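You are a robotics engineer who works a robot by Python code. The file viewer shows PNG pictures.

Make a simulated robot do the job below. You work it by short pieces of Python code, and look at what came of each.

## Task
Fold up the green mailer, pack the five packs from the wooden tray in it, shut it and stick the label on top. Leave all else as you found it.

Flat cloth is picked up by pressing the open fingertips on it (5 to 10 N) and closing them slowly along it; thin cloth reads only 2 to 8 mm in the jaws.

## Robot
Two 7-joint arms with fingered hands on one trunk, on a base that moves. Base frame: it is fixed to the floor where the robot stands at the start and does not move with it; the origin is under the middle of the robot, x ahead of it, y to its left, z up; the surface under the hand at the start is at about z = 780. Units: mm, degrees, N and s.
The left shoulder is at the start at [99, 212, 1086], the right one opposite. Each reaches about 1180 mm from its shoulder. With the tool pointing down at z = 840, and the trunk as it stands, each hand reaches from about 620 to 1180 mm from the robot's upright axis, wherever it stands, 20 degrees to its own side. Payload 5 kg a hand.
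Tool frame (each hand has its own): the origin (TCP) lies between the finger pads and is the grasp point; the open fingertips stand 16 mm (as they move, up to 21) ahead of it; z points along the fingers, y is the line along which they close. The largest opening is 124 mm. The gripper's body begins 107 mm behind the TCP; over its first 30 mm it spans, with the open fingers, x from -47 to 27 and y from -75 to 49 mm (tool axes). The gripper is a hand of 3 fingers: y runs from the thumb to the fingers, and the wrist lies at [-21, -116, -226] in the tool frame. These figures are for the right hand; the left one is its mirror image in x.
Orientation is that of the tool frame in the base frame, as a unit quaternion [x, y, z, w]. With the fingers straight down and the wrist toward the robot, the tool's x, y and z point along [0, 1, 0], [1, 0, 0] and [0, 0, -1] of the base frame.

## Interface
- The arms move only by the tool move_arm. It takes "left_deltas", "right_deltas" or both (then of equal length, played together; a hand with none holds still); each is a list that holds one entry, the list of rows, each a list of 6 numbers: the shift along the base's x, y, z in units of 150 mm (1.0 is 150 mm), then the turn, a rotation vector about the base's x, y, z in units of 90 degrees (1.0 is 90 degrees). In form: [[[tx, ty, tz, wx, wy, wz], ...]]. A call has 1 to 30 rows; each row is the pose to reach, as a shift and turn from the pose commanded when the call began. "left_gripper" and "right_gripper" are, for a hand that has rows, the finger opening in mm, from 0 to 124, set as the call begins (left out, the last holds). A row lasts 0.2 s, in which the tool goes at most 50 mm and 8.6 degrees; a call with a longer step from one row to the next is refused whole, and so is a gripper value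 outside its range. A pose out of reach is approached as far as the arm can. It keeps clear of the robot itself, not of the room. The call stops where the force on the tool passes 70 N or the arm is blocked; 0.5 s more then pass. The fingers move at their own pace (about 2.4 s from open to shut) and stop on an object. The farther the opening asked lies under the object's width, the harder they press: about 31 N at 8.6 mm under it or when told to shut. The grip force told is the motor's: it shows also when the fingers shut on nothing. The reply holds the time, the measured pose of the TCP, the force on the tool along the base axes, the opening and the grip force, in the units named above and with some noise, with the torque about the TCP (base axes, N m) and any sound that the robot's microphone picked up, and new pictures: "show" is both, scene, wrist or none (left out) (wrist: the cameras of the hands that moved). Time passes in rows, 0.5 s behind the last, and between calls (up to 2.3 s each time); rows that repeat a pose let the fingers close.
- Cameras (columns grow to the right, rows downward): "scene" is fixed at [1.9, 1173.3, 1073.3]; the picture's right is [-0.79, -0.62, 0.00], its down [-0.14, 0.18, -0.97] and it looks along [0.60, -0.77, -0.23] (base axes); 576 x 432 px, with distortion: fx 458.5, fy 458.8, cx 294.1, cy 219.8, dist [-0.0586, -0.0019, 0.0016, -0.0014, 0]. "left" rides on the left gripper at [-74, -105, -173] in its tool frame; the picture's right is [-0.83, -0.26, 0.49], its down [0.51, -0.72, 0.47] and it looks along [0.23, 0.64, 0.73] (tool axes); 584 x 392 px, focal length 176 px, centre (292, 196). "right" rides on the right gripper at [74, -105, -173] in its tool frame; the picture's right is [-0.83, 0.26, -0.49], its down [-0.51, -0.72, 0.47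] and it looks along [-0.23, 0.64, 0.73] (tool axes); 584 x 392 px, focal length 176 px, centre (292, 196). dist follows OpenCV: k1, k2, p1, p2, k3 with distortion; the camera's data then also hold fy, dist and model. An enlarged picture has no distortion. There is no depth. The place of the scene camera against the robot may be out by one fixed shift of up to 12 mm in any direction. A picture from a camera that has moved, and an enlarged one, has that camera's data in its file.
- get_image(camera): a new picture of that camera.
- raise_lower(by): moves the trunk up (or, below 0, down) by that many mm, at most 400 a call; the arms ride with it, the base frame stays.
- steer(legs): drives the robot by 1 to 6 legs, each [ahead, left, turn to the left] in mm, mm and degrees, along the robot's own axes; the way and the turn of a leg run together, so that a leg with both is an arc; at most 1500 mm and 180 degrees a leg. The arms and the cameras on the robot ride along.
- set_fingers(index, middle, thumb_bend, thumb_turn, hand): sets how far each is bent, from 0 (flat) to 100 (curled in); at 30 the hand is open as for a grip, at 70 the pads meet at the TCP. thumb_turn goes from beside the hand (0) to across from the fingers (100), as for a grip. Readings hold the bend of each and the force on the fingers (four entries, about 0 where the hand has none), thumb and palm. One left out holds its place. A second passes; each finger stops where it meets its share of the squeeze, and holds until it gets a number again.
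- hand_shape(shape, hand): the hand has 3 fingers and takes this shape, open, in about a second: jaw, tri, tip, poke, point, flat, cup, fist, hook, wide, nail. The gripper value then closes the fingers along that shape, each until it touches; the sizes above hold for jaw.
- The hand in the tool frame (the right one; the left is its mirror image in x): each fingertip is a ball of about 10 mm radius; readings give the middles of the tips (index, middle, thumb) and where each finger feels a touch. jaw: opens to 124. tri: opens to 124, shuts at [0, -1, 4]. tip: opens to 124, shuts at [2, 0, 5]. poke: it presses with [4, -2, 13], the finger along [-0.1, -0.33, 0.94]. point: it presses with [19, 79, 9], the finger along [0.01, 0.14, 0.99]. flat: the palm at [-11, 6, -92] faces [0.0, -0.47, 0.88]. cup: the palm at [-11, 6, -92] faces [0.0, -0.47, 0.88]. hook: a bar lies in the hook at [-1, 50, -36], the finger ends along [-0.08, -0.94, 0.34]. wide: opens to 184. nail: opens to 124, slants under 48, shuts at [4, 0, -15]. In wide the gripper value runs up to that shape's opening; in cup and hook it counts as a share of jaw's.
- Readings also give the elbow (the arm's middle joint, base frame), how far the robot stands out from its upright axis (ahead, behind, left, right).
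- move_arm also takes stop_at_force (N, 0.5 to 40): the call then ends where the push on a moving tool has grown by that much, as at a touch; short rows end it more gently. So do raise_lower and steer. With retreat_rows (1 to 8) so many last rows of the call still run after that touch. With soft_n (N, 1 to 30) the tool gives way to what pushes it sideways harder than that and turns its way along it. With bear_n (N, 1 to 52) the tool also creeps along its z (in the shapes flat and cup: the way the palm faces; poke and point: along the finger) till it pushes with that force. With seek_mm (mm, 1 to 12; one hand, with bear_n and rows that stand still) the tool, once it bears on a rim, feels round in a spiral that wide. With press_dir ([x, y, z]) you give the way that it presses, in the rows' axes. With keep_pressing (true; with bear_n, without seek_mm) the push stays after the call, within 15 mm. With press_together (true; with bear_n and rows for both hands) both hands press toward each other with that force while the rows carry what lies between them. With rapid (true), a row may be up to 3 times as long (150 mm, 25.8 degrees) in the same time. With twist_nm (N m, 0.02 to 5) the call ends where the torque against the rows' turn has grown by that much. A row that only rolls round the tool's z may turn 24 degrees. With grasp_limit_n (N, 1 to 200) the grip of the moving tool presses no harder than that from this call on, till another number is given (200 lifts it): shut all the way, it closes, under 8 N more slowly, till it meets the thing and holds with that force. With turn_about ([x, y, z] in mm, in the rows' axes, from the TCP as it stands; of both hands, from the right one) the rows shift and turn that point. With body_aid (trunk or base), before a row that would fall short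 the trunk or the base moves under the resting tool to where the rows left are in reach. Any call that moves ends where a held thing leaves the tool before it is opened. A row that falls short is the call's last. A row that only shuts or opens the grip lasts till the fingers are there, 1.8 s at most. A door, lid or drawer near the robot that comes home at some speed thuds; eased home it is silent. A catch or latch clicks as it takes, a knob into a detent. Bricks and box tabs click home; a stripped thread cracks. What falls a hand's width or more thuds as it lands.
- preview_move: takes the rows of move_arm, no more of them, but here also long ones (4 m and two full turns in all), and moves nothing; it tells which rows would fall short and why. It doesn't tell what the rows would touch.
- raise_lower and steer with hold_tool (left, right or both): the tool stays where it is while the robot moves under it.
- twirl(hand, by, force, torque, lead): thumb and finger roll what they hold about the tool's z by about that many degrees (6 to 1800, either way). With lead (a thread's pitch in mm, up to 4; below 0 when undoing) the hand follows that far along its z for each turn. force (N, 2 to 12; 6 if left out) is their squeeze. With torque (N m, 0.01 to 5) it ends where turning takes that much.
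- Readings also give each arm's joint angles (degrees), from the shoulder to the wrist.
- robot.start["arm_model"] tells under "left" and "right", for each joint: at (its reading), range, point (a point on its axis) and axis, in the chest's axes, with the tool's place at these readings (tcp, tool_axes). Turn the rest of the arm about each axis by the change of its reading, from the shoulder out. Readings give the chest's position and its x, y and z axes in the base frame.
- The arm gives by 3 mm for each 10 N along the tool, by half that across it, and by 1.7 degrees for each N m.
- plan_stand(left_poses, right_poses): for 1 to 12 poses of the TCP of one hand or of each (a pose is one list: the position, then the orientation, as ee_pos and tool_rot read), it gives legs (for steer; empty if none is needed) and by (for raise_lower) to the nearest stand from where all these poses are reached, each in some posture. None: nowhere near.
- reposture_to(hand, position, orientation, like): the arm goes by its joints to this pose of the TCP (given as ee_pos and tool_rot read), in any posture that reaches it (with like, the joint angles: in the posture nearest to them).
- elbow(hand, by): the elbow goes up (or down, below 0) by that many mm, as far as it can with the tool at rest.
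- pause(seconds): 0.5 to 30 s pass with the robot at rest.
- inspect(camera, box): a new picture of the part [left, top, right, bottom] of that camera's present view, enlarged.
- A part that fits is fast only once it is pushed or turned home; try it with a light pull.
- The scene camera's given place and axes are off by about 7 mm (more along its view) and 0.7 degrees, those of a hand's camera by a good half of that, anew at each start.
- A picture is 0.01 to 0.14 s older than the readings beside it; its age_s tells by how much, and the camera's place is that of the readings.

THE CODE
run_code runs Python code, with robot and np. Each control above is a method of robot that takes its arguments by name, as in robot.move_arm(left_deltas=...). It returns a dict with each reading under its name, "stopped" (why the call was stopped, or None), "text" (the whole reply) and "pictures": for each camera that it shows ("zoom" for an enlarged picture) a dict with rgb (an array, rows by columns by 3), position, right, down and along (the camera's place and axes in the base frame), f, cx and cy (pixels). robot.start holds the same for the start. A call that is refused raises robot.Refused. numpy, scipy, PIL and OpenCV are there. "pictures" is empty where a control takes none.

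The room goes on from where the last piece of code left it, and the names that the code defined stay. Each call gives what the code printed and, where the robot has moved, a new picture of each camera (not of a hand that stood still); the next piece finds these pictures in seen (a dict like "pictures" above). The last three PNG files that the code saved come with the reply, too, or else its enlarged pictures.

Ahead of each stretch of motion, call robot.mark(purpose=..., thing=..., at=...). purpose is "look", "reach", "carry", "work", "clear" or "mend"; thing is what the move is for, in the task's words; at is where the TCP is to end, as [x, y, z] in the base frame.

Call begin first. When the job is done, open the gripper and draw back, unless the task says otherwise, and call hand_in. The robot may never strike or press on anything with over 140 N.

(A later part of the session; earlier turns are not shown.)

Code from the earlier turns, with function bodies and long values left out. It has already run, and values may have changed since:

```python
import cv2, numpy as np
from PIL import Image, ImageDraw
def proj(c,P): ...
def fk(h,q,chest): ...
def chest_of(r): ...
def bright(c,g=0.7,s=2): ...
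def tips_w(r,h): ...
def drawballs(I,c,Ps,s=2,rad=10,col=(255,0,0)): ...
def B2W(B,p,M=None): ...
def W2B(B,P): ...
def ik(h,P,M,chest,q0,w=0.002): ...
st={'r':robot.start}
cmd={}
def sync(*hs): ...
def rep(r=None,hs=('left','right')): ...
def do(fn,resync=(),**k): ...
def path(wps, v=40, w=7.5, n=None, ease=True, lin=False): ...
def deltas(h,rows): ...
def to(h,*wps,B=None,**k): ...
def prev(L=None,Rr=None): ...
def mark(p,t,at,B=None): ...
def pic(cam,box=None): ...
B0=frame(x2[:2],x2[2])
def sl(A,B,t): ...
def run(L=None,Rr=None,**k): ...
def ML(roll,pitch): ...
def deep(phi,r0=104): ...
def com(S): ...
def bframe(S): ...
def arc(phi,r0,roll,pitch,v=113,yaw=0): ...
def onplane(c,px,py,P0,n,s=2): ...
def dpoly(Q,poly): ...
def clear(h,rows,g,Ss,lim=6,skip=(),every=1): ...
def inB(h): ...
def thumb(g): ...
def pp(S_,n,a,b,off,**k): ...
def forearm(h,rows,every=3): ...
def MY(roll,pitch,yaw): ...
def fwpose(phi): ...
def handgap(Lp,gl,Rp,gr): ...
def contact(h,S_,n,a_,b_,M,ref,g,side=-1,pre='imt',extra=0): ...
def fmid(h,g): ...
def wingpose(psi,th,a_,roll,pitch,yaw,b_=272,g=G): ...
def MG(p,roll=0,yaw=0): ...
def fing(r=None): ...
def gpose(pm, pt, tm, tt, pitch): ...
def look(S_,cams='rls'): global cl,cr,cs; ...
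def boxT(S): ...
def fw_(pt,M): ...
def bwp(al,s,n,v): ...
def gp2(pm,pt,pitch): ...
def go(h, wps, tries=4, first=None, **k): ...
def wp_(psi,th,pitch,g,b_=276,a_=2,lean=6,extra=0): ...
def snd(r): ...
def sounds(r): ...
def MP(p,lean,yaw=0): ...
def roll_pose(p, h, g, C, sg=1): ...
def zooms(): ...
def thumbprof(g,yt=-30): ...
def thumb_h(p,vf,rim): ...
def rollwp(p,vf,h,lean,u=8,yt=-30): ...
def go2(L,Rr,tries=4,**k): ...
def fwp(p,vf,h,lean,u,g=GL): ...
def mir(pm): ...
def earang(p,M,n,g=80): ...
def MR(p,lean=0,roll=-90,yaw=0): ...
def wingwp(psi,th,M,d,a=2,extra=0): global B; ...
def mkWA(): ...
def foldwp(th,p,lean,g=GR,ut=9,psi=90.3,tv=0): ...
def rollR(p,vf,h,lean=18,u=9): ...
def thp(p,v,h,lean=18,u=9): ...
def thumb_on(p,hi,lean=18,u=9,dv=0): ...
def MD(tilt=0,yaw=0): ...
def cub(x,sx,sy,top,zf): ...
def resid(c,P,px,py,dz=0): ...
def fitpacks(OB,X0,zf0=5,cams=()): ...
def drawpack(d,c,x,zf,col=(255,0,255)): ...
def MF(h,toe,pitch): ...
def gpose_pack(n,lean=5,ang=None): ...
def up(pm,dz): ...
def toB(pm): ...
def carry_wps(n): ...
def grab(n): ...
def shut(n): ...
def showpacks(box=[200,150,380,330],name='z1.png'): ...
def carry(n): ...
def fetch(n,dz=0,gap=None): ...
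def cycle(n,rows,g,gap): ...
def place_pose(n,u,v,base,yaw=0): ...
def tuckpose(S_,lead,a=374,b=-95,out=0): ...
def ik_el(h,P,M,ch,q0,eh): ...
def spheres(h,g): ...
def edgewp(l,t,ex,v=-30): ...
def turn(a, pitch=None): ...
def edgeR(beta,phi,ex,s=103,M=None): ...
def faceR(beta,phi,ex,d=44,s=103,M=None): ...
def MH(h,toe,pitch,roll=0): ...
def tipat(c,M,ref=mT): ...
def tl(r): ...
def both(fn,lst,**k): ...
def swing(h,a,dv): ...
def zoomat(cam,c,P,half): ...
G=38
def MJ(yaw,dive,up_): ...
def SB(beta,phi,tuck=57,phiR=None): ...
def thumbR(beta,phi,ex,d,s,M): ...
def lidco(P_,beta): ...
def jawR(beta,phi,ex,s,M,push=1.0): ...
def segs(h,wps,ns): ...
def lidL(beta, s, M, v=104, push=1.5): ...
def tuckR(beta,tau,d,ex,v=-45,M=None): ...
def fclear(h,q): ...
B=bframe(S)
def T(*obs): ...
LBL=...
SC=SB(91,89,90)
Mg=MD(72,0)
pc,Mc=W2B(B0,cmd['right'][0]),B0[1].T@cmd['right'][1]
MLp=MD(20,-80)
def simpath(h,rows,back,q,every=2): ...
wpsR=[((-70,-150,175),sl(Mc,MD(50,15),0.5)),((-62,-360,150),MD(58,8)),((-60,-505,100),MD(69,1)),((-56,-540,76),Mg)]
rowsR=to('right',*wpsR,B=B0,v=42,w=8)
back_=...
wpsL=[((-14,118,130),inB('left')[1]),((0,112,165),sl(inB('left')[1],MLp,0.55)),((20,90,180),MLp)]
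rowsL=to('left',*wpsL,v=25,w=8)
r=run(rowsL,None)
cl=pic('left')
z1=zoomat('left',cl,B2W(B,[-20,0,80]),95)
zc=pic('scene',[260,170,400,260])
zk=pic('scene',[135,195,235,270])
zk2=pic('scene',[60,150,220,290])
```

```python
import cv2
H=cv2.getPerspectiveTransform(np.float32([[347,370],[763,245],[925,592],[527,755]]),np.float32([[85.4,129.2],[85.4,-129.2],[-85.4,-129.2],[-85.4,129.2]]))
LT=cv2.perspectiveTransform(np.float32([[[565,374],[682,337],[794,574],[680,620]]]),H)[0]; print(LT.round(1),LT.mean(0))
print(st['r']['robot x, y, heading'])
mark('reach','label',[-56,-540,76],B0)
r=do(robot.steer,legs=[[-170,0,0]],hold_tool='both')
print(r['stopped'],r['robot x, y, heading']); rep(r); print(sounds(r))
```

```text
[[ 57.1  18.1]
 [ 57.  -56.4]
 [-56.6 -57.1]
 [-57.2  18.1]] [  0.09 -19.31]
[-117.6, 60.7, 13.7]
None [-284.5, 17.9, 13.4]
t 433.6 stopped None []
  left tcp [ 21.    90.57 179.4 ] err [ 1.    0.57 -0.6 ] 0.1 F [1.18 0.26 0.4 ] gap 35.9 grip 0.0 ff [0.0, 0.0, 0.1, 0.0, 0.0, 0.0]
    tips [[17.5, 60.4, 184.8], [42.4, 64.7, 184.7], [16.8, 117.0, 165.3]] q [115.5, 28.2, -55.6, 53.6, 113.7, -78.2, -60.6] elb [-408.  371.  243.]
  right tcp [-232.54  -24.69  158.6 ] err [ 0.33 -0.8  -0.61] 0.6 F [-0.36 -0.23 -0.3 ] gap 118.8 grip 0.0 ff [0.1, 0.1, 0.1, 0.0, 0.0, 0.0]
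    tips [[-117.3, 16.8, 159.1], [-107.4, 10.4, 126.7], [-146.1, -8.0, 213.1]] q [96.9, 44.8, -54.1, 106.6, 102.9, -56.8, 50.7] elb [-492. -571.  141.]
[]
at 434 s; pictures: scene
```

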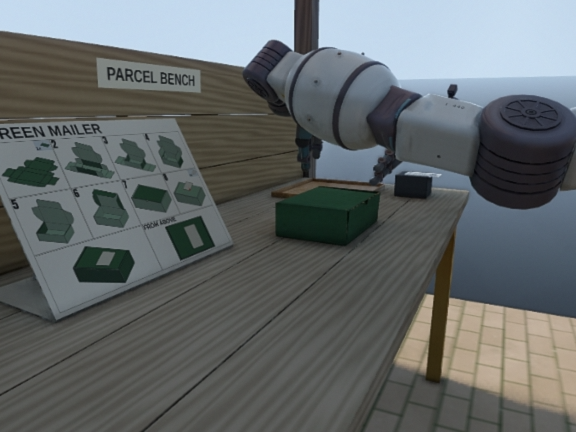

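```python
sync('left','right')
pc,Mc=W2B(B0,cmd['right'][0]),B0[1].T@cmd['right'][1]
Mg=MD(72,0)
wpsR=[((-70,-150,175),sl(Mc,MD(50,15),0.5)),((-62,-360,150),MD(58,8)),((-58,-505,100),MD(69,1)),((-52,-540,76),Mg)]
rowsR=to('right',*wpsR,B=B0,v=44,w=8.2); print(len(rowsR))
clear('right',rowsR,[124-min(84,i*10) for i in range(len(rowsR))],SC,lim=30,every=1); forearm('right',rowsR+[B2W(B0,[-12,-540,74],Mg)],every=3)
prev(None,rowsR+[B2W(B0,[-12,-540,74],Mg)])
print([handgap(cmd['left'],G,x,124) for x in rowsR[:3]])
```

```text
18
0 [-74.  -2. 161.] 
1 [-74. -30. 166.] 
2 [-73. -58. 170.] 
3 [-72. -87. 173.] 
4 [ -71. -116.  174.] 
5 [ -70. -146.  175.] 
6 [ -69. -176.  174.] 
7 [ -68. -205.  173.] 
8 [ -67. -235.  170.] 
9 [ -66. -266.  166.] 
10 [ -64. -297.  161.] 
11 [ -63. -330.  155.] 
12 [ -62. -366.  149.] 
13 [ -61. -407.  139.] 
14 [ -61. -447.  125.] 
15 [ -60. -486.  109.] 
16 [ -55. -523.   89.] 
17 [ -52. -540.   76.] bench:tI+29
  forearm 0 152 0.0 [97, 47, -54, 109, 100, -56, 51] [-357, -541, 150]
  forearm 3 213 0.0 [96, 58, -51, 119, 83, -51, 52] [-423, -605, 184]
  forearm 6 264 0.0 [90, 71, -48, 129, 60, -42, 56] [-509, -654, 212]
  forearm 9 250 0.0 [74, 82, -42, 134, 17, -33, 81] [-595, -682, 246]
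  forearm 12 205 0.0 [66, 90, -50, 132, -41, -41, 120] [-639, -690, 291]
  forearm 15 164 0.0 [61, 94, -57, 121, -67, -52, 146] [-654, -691, 309]
  forearm 18 100 0.0 [62, 86, -57, 108, -76, -53, 153] [-627, -687, 252]
every row is in reach
right fingertips at the last pose, as now bent (base frame): [[586.0, -311.0, 977.0], [602.0, -339.0, 988.0], [537.0, -287.0, 939.0]]
[(168, 'iD', 'mP'), (181, 'iD', 'iD'), (195, 'iD', 'iT')]
at 434 s; pictures: scene
```

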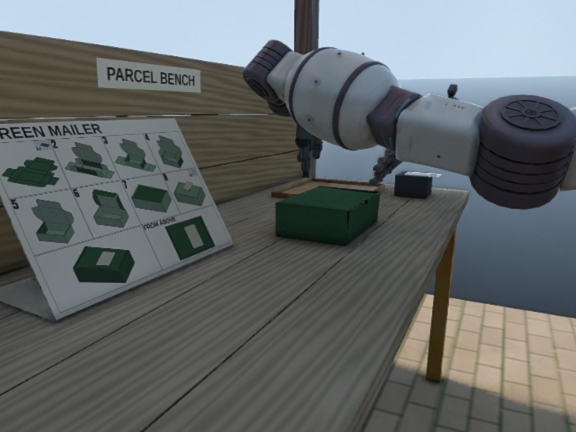

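```python
mark('reach','label',[-52,-540,76],B0)
r=do(robot.hand_shape,shape='jaw',hand='right')
r=run(None,rowsR,rg=34,grasp_limit_n=10); print(sounds(r))
print('tips B0',[W2B(B0,t).round(1) for t in tips_w(r,'right')])
cr=pic('right'); cs=pic('scene'); cl=pic('left')
def drawlbl(z,name,pts,g=0.8):
    I=bright(z,g,2);d=ImageDraw.Draw(I);uv=(proj(z,np.array(pts+pts[:1]))+.5)*2;d.line([tuple(x) for x in uv],fill=(255,60,255));drawballs(I,z,tips_w(st['r'],'right'));I.save(name)
LW=[B2W(B0,LBL[k][0]) for k in ('fl','fr','nr','nl')]
za=zoomat('right',cr,B2W(B0,[-10,-540,74]),65); drawlbl(za,'a.png',LW)
zb=zoomat('left',cl,B2W(B0,[-10,-540,74]),25); drawlbl(zb,'b.png',LW)
zc=zoomat('scene',cs,B2W(B0,[-10,-540,74]),30); drawlbl(zc,'c.png',LW)
```

```text
t 438.6 stopped None []
  left tcp [ 20.27  91.44 179.4 ] err [-0.74  0.87  0.  ] 0.0 F [-0.75 -0.15 -0.2 ] gap 35.9 grip 0.0 ff [0.0, 0.0, 0.0, 0.0, 0.1, 0.0]
    tips [[16.7, 61.3, 184.8], [41.7, 65.6, 184.7], [16.0, 117.9, 165.3]] q [115.4, 28.2, -55.6, 53.6, 113.7, -78.1, -60.7] elb [-411.  369.  241.]
  right tcp [-194.29 -575.03   76.2 ] err [0.   0.62 0.2 ] 0.5 F [0.12 0.08 0.9 ] gap 34.4 grip 0.0 ff [0.0, 0.0, 0.0, 0.0, 0.1, 0.0]
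    tips [[-181.6, -566.8, 100.6], [-180.9, -590.0, 100.2], [-198.8, -575.1, 48.3]] q [49.8, 90.4, -49.6, 111.7, -76.0, -57.9, 154.9] elb [-784. -739.  286.]
["right joints allow a turn about the tool's z of: [190.0, -240.0]"]
tips B0 [array([ -39. , -531.5,  100.6]), array([ -39. , -554.7,  100.2]), array([ -56.5, -539.3,   48.3])]
at 439 s; pictures: scene, right, a.png, b.png, c.png
```

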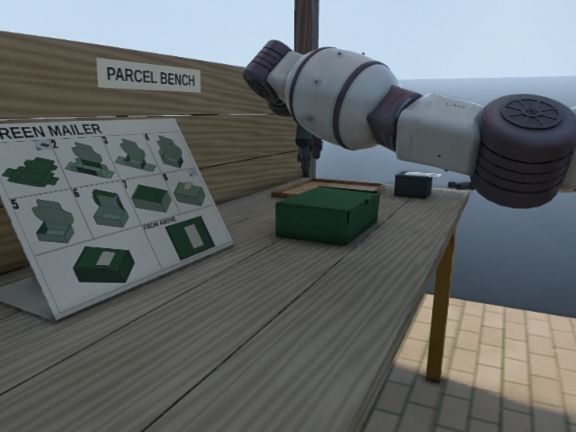

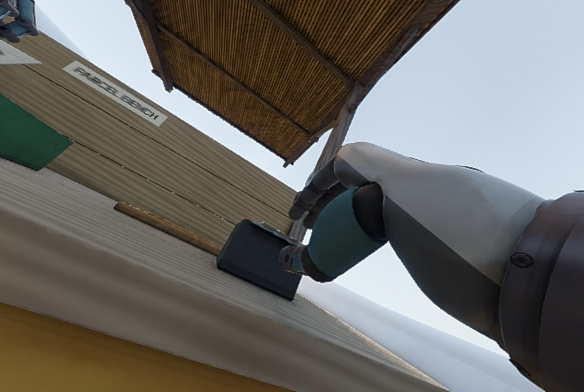

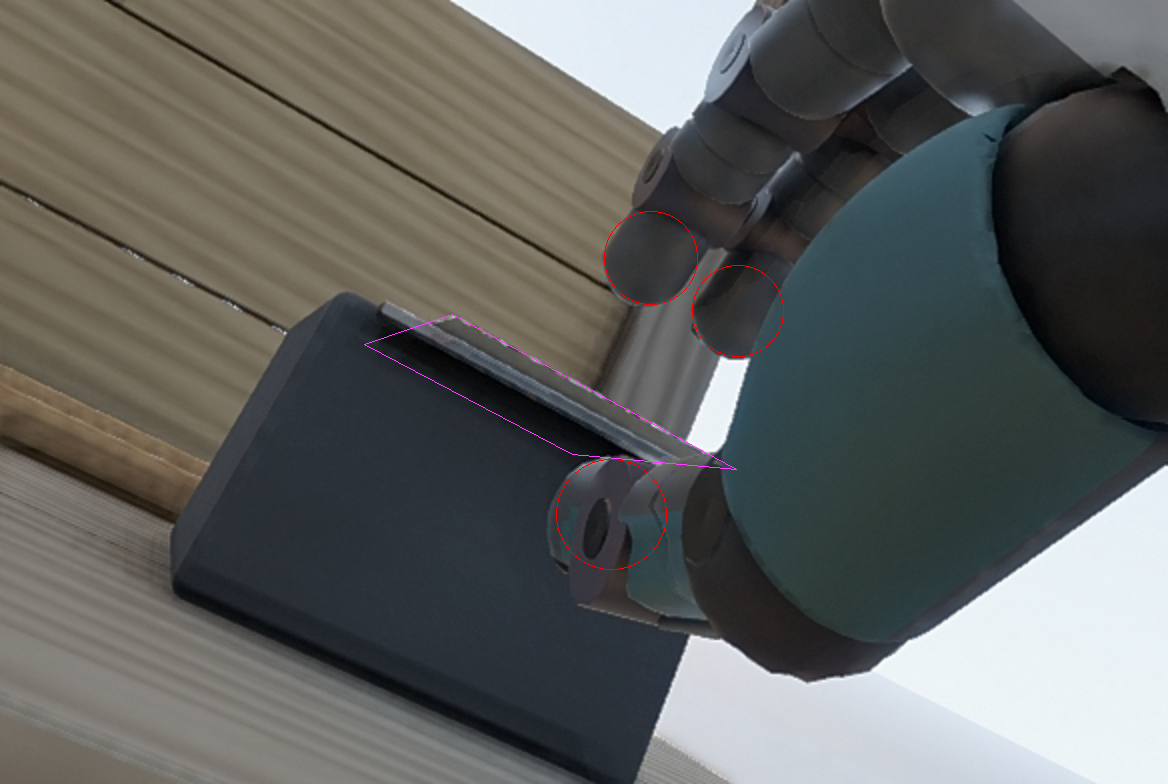

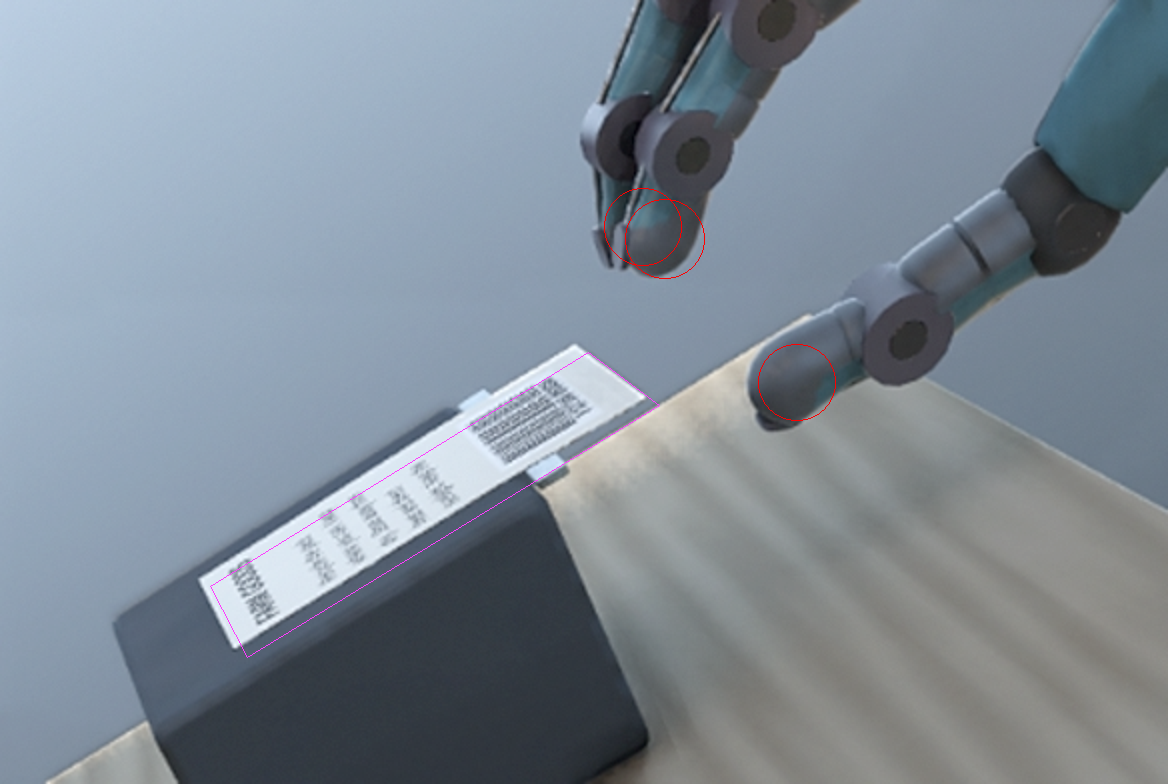

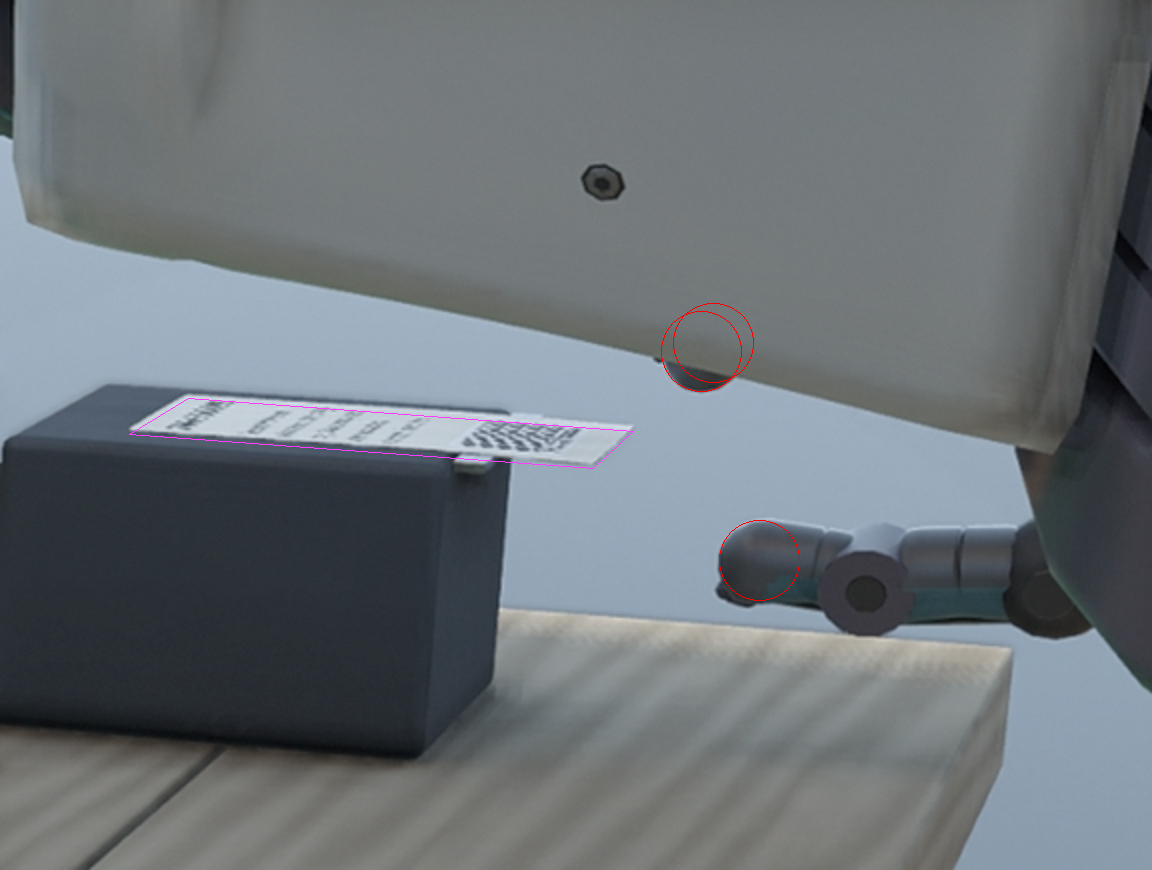

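```python
Mg=MD(80,0); pg=np.array([-9.5,-538,75.2])
rows=to('right',((-30,-539,75.5),MD(78,0)),(pg,Mg),B=B0,v=12)
clear('right',rows,34,SC,lim=14); forearm('right',rows,every=4)
mark('reach','label',pg,B0)
r=run(None,rows,quiet=True); print(r['stopped'],W2B(B0,r['right_ee_pos']).round(1),r['right_force'])
r=run(None,[cmd['right']]*3,rg=0,grasp_limit_n=10); tl(r); print(sounds(r))
print('tips B0',[W2B(B0,t).round(1) for t in tips_w(r,'right')])
cr=pic('right'); cs=pic('scene'); cl=pic('left')
za=zoomat('right',cr,B2W(B0,[-10,-540,74]),65); drawlbl(za,'a.png',LW)
zb=zoomat('left',cl,B2W(B0,[10,-540,74]),25); drawlbl(zb,'b.png',LW)
zc=zoomat('scene',cs,B2W(B0,[10,-540,74]),25); drawlbl(zc,'c.png',LW)
```

```text
0 [ -47. -540.   76.] 
1 [ -36. -539.   76.] 
2 [ -25. -539.   75.] 
3 [ -15. -538.   75.] disp:tT+10
4 [ -10. -538.   75.] disp:tT+4
  forearm 0 132 0.0 [50, 89, -49, 111, -77, -58, 155] [-642, -689, 274]
  forearm 4 85 0.0 [53, 81, -48, 104, -83, -59, 156] [-621, -679, 214]
None [ -10.  -536.5   75.8] [0.8, 0.4, 0.6]
t 442.4 stopped None []
  left tcp [ 20.11  91.68 179.4 ] err [-0.89  1.11  0.  ] 0.0 F [ 0.29 -0.57 -0.4 ] gap 35.9 grip 0.1 ff [0.0, 0.0, 0.1, 0.1, 0.1, 0.0]
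    tips [[16.6, 61.5, 184.8], [41.5, 65.8, 184.7], [15.9, 118.1, 165.3]] q [115.2, 28.2, -55.6, 53.5, 113.7, -78.1, -60.9] elb [-410.  370.  242.]
  right tcp [-152.16 -571.04   76.3 ] err [-0.29  1.43  1.1 ] 0.1 F [1.38 0.22 1.7 ] gap 0.0 grip 9.6 ff [4.3, 4.9, 0.0, 0.1, 5.3, 0.1]
    tips [[-147.4, -562.1, 81.7], [-145.3, -586.4, 82.0], [-150.9, -571.1, 66.3]] q [56.3, 81.4, -52.0, 103.8, -83.0, -59.6, 156.1] elb [-757. -730.  218.]
['left_bend: [57.0, 57.0, 59.0, 100.0]', 'right_bend: [71.0, 70.0, 71.0, 100.0]', 'right_touch: [[9.8, -0.3, 5.0], [-16.2, -0.6, 6.2], [-0.4, -0.6, 0.8]]']
["right joints allow a turn about the tool's z of: [210.0, -90.0]"]
tips B0 [array([  -4.7, -527.8,   81.7]), array([  -3.3, -552.1,   82. ]), array([  -8.5, -536.7,   66.3])]
at 442 s; pictures: scene, right, a.png, b.png, c.png
```

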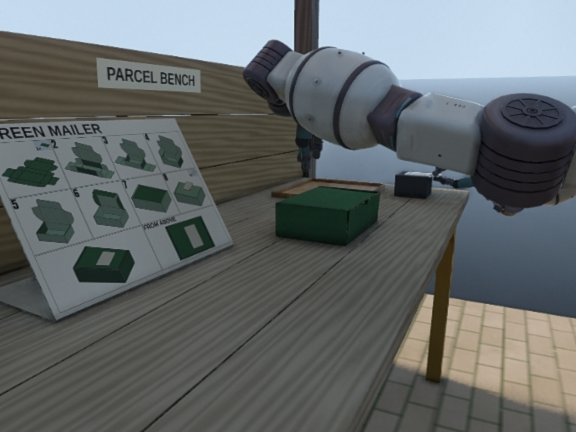

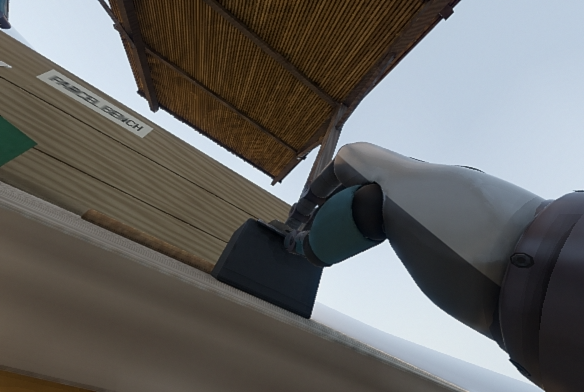

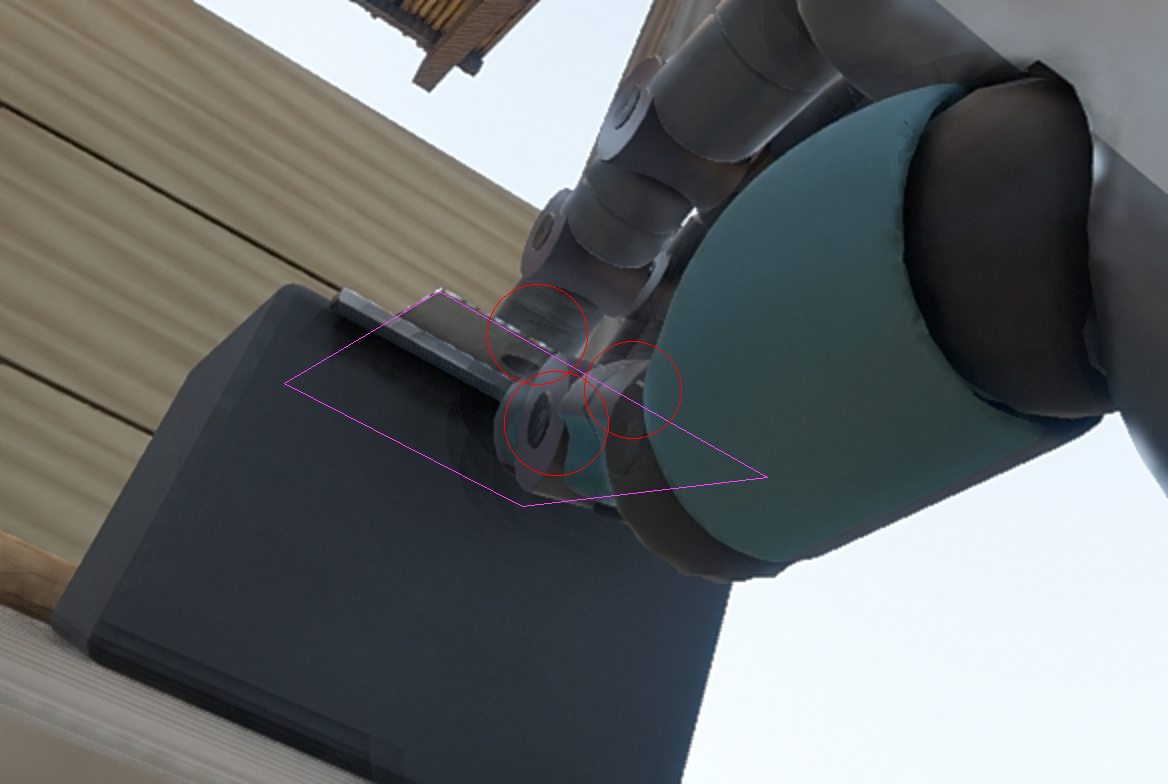

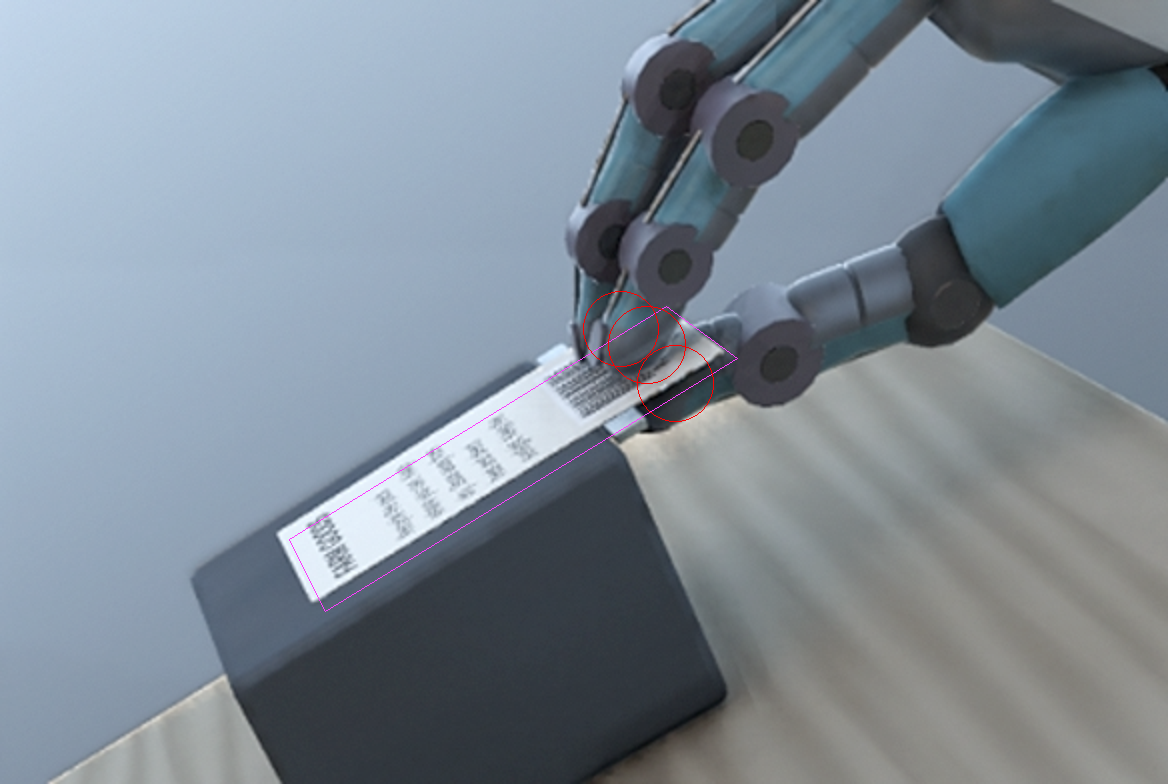

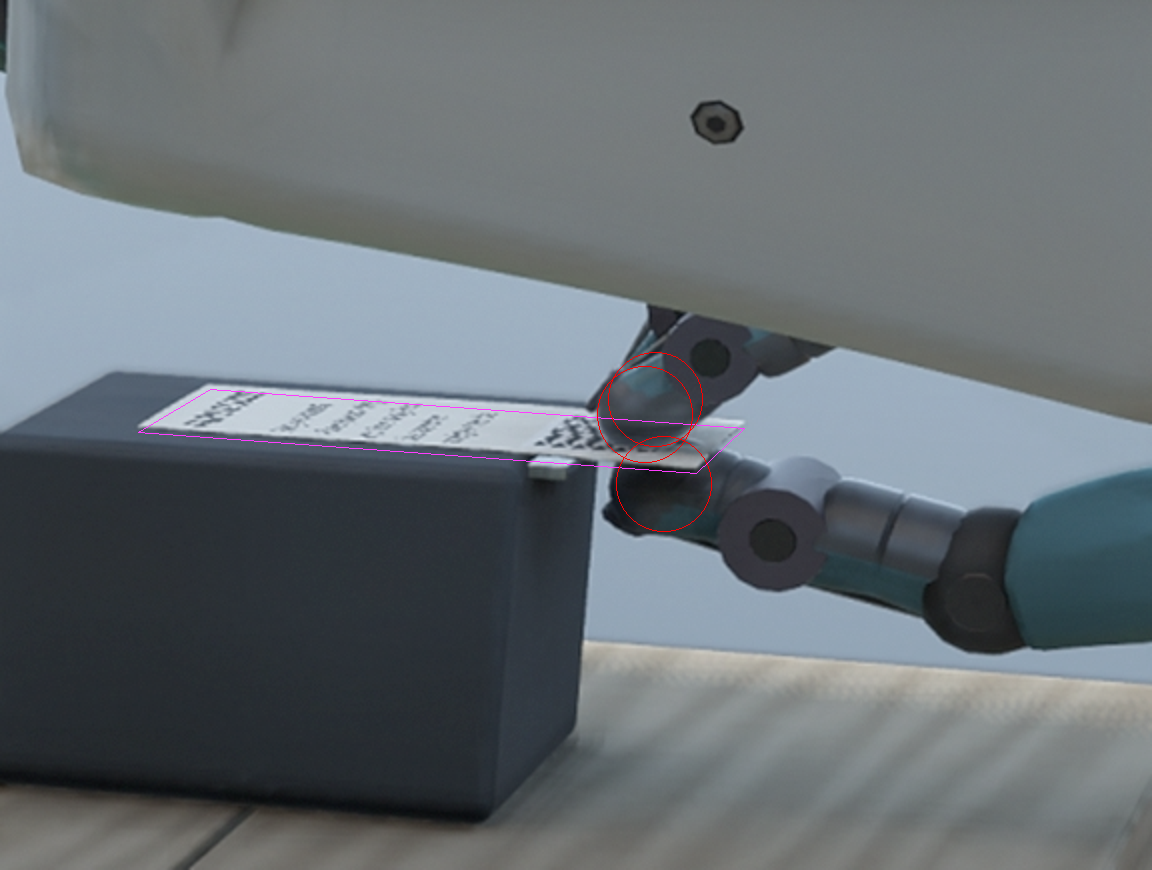

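```python
rows=to('right',((-24,-538,84),Mg),((-42,-538,106),Mg),B=B0,v=5)
mark('carry','label',[-42,-538,106],B0)
r=run(None,rows,stop_at_force=9,quiet=True); rep(r,('right',)); tl(r); print(sounds(r))
print(W2B(B0,r['right_ee_pos']).round(1))
cr=pic('right'); cs=pic('scene'); cl=pic('left')
za=zoomat('right',cr,B2W(B0,[-10,-540,90]),65); drawlbl(za,'a.png',LW)
zb=zoomat('left',cl,B2W(B0,[10,-540,84]),25); drawlbl(zb,'b.png',LW)
zc=zoomat('scene',cs,B2W(B0,[10,-540,74]),25); drawlbl(zc,'c.png',LW)
```

```text
t 443.7 stopped stopped in row 4 (right hand): the force on the tool changed by as much as was asked; the commanded pose now lies on the row's line, as far along as the tool got []
  right tcp [-156.38 -572.6    77.  ] err [0. 0. 0.] 0.0 F [-0.23  0.87  1.1 ] gap 0.0 grip 9.5 ff [4.9, 5.5, 0.1, 0.0, 8.7, 0.0]
    tips [[-151.6, -563.7, 82.4], [-149.5, -587.9, 82.7], [-155.1, -572.7, 67.0]] q [55.8, 81.9, -51.9, 104.3, -82.9, -60.0, 156.1] elb [-761. -733.  222.]
['left_bend: [57.0, 57.0, 59.0, 100.0]', 'right_bend: [71.0, 70.0, 70.0, 100.0]', 'right_touch: [[9.6, -1.4, 5.3], [-15.8, -1.6, 6.1], [0.6, -1.8, 2.3]]']
["right joints allow a turn about the tool's z of: [210.0, -90.0]", "stopped in row 4 (right hand): the force on the tool changed by as much as was asked; the commanded pose now lies on the row's line, as far along as the tool got"]
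[ -14. -538.   77.]
at 444 s; pictures: scene, right, a.png, b.png, c.png
```

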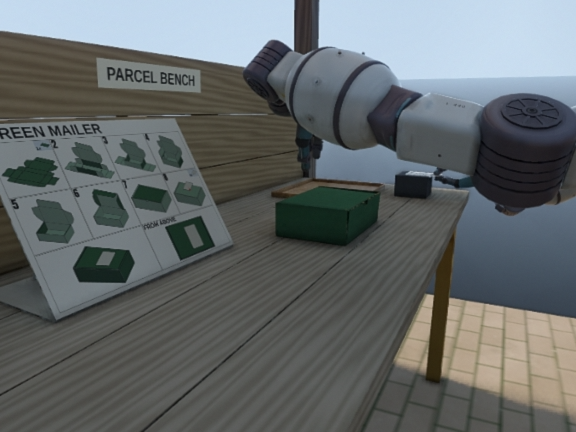

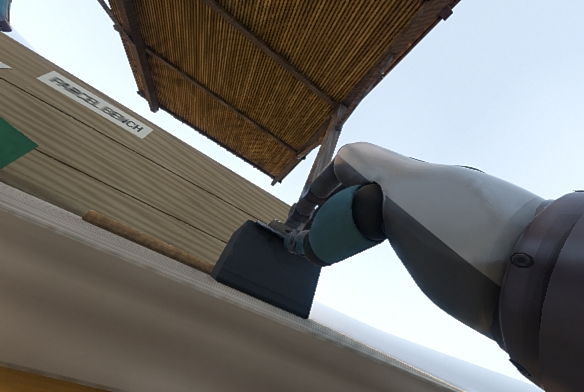

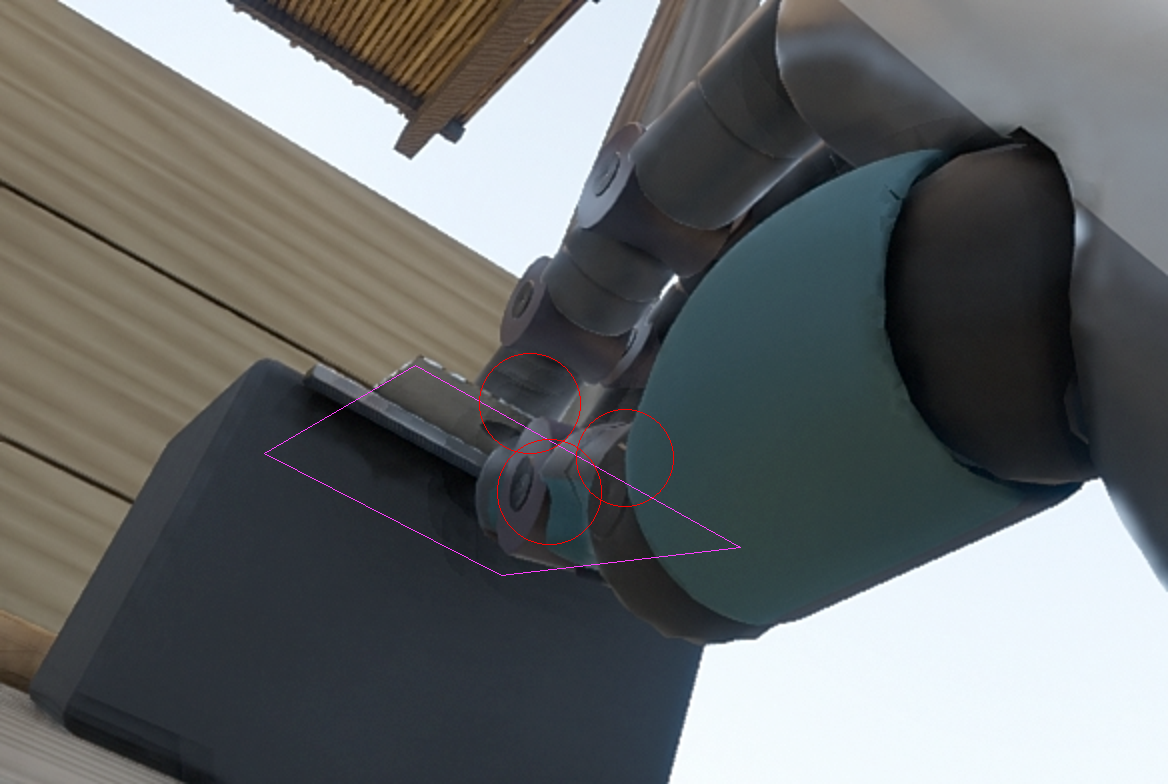

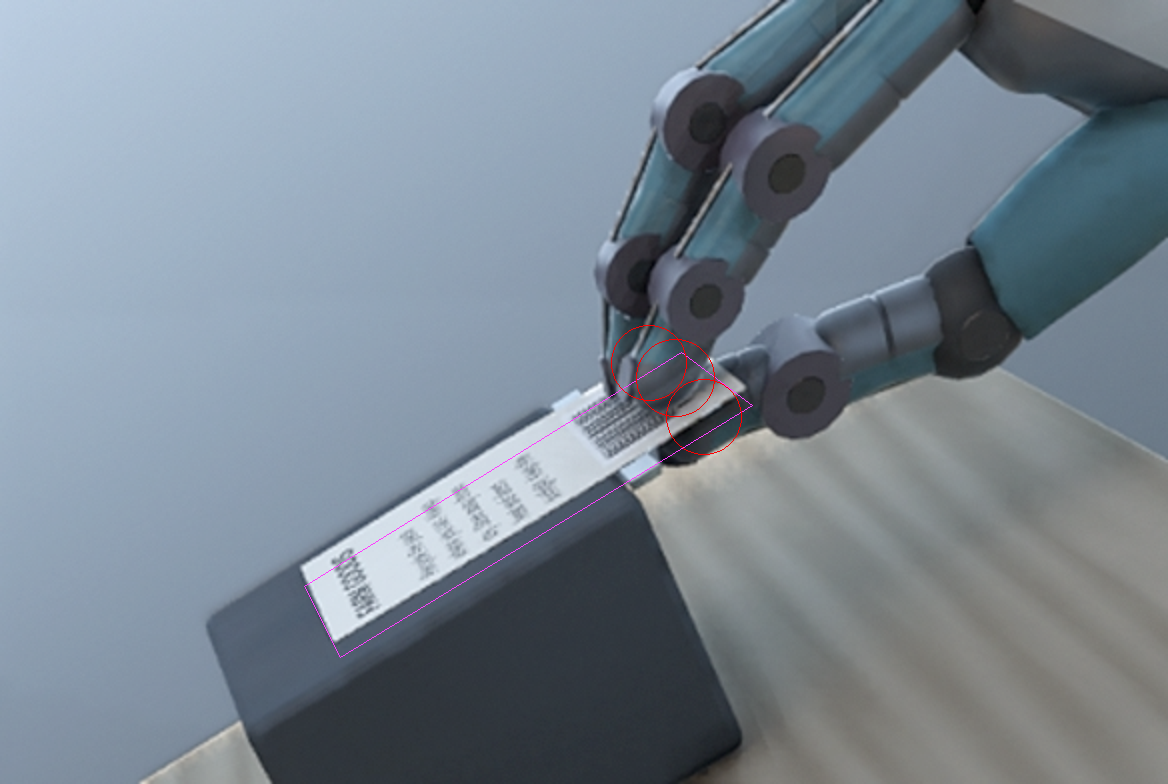

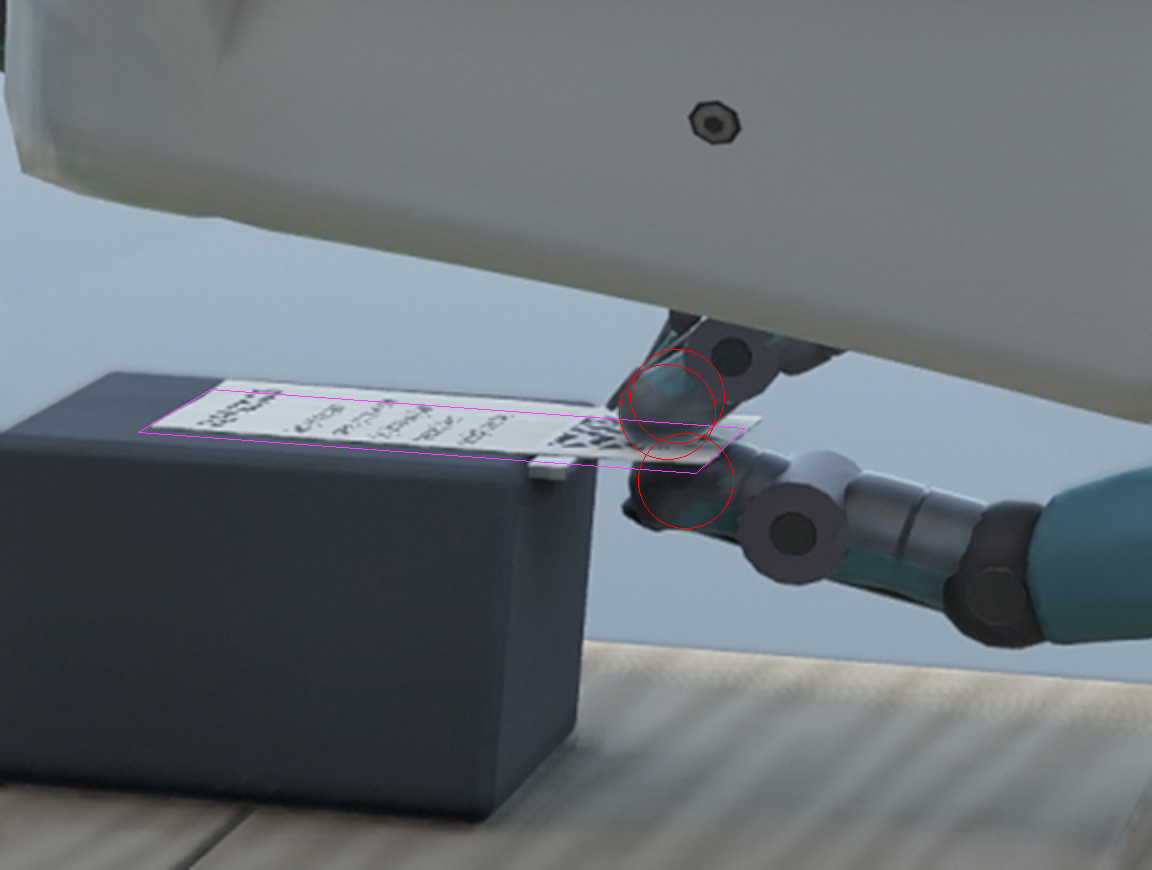

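```python
wb=lambda p,M:(W2B(B0,B2W(B,p)),B0[1].T@B[1]@M)
hov=(np.array([-50,-17.5,145.]),MD(74,0))
rows=to('right',((-22,-536,102),Mg),((-12,-500,130),Mg),((40,-280,152),MD(77,-1)),wb(*hov),B=B0,v=38)
print(len(rows)); clear('right',rows,0,SC,lim=22,every=2); forearm('right',rows,every=4)
t_=robot.preview_move(right_deltas=deltas('right',rows))['text']; print(t_[:200]); print(handgap(cmd['left'],G,rows[-1],0))
if t_.startswith('every row'):
    mark('carry','label',hov[0])
    r=run(None,rows); tl(r); print(sounds(r))
    cr=pic('right'); cs=pic('scene'); cl=pic('left')
    za=zoomat('right',cr,B2W(B,[0,-19,120]),65); bright(za,0.8,2).save('a.png')
    zb=zoomat('left',cl,B2W(B,[0,-19,110]),65); bright(zb,0.8,2).save('b.png')
    zc=zoomat('scene',cs,B2W(B,[-10,-19,100]),45); bright(zc,0.8,2).save('c.png')
```

```text
17
0 [ -21. -536.   95.] disp:tT+13
2 [  -8. -482.  134.] 
4 [  10. -409.  145.] 
6 [  27. -336.  151.] 
8 [  44. -262.  152.] 
10 [  61. -189.  152.] 
12 [  78. -115.  151.] 
14 [ 95. -41. 148.] 
16 [108.  14. 145.] 
  forearm 0 98 0.0 [56, 84, -52, 107, -81, -60, 156] [-626, -683, 240]
  forearm 4 90 0.0 [63, 76, -50, 117, -67, -55, 131] [-589, -668, 191]
  forearm 8 74 0.0 [73, 60, -55, 120, -56, -57, 106] [-498, -609, 103]
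  forearm 12 59 0.0 [79, 42, -60, 116, -52, -62, 91] [-401, -504, 40]
  forearm 16 37 0.0 [84, 26, -64, 107, -53, -66, 84] [-335, -391, 15]
every row is in reach
right fingertips at the last pose, as now bent (base frame): [[574.0, 249.0, 931.0], [580.0, 224.0, 931.0], [571.0, 239.0, 915.0]]
(68, 'iD', 'iD')
t 447.5 stopped None []
  left tcp [ 20.15  91.36 179.5 ] err [-0.85  0.79  0.1 ] 0.0 F [-0.2   0.04  0.3 ] gap 35.9 grip 0.0 ff [0.0, 0.0, 0.0, 0.1, 0.0, 0.1]
    tips [[16.6, 61.2, 184.9], [41.5, 65.5, 184.8], [15.9, 117.8, 165.4]] q [115.3, 28.2, -55.6, 53.5, 113.7, -78.1, -60.8] elb [-410.  370.  242.]
  right tcp [-48.58 -17.4  145.6 ] err [1.42 0.1  0.6 ] 0.4 F [ 0.3   0.45 -0.2 ] gap 0.0 grip 9.8 ff [5.2, 3.3, 0.0, 0.0, 8.1, 0.0]
    tips [[-42.3, -9.1, 151.4], [-43.0, -33.4, 149.3], [-48.3, -17.5, 135.5]] q [81.0, 24.4, -60.7, 106.2, -54.7, -63.7, 83.0] elb [-492. -426.   -2.]
['left_bend: [57.0, 57.0, 59.0, 100.0]', 'right_bend: [71.0, 71.0, 70.0, 100.0]', 'right_touch: [[8.3, -0.4, 4.3], [-14.7, -2.1, 4.0], [-0.1, -1.4, 2.8]]']
["right joints allow a turn about the tool's z of: [160.0, -310.0]"]
at 447 s; pictures: scene, right, a.png, b.png, c.png
```

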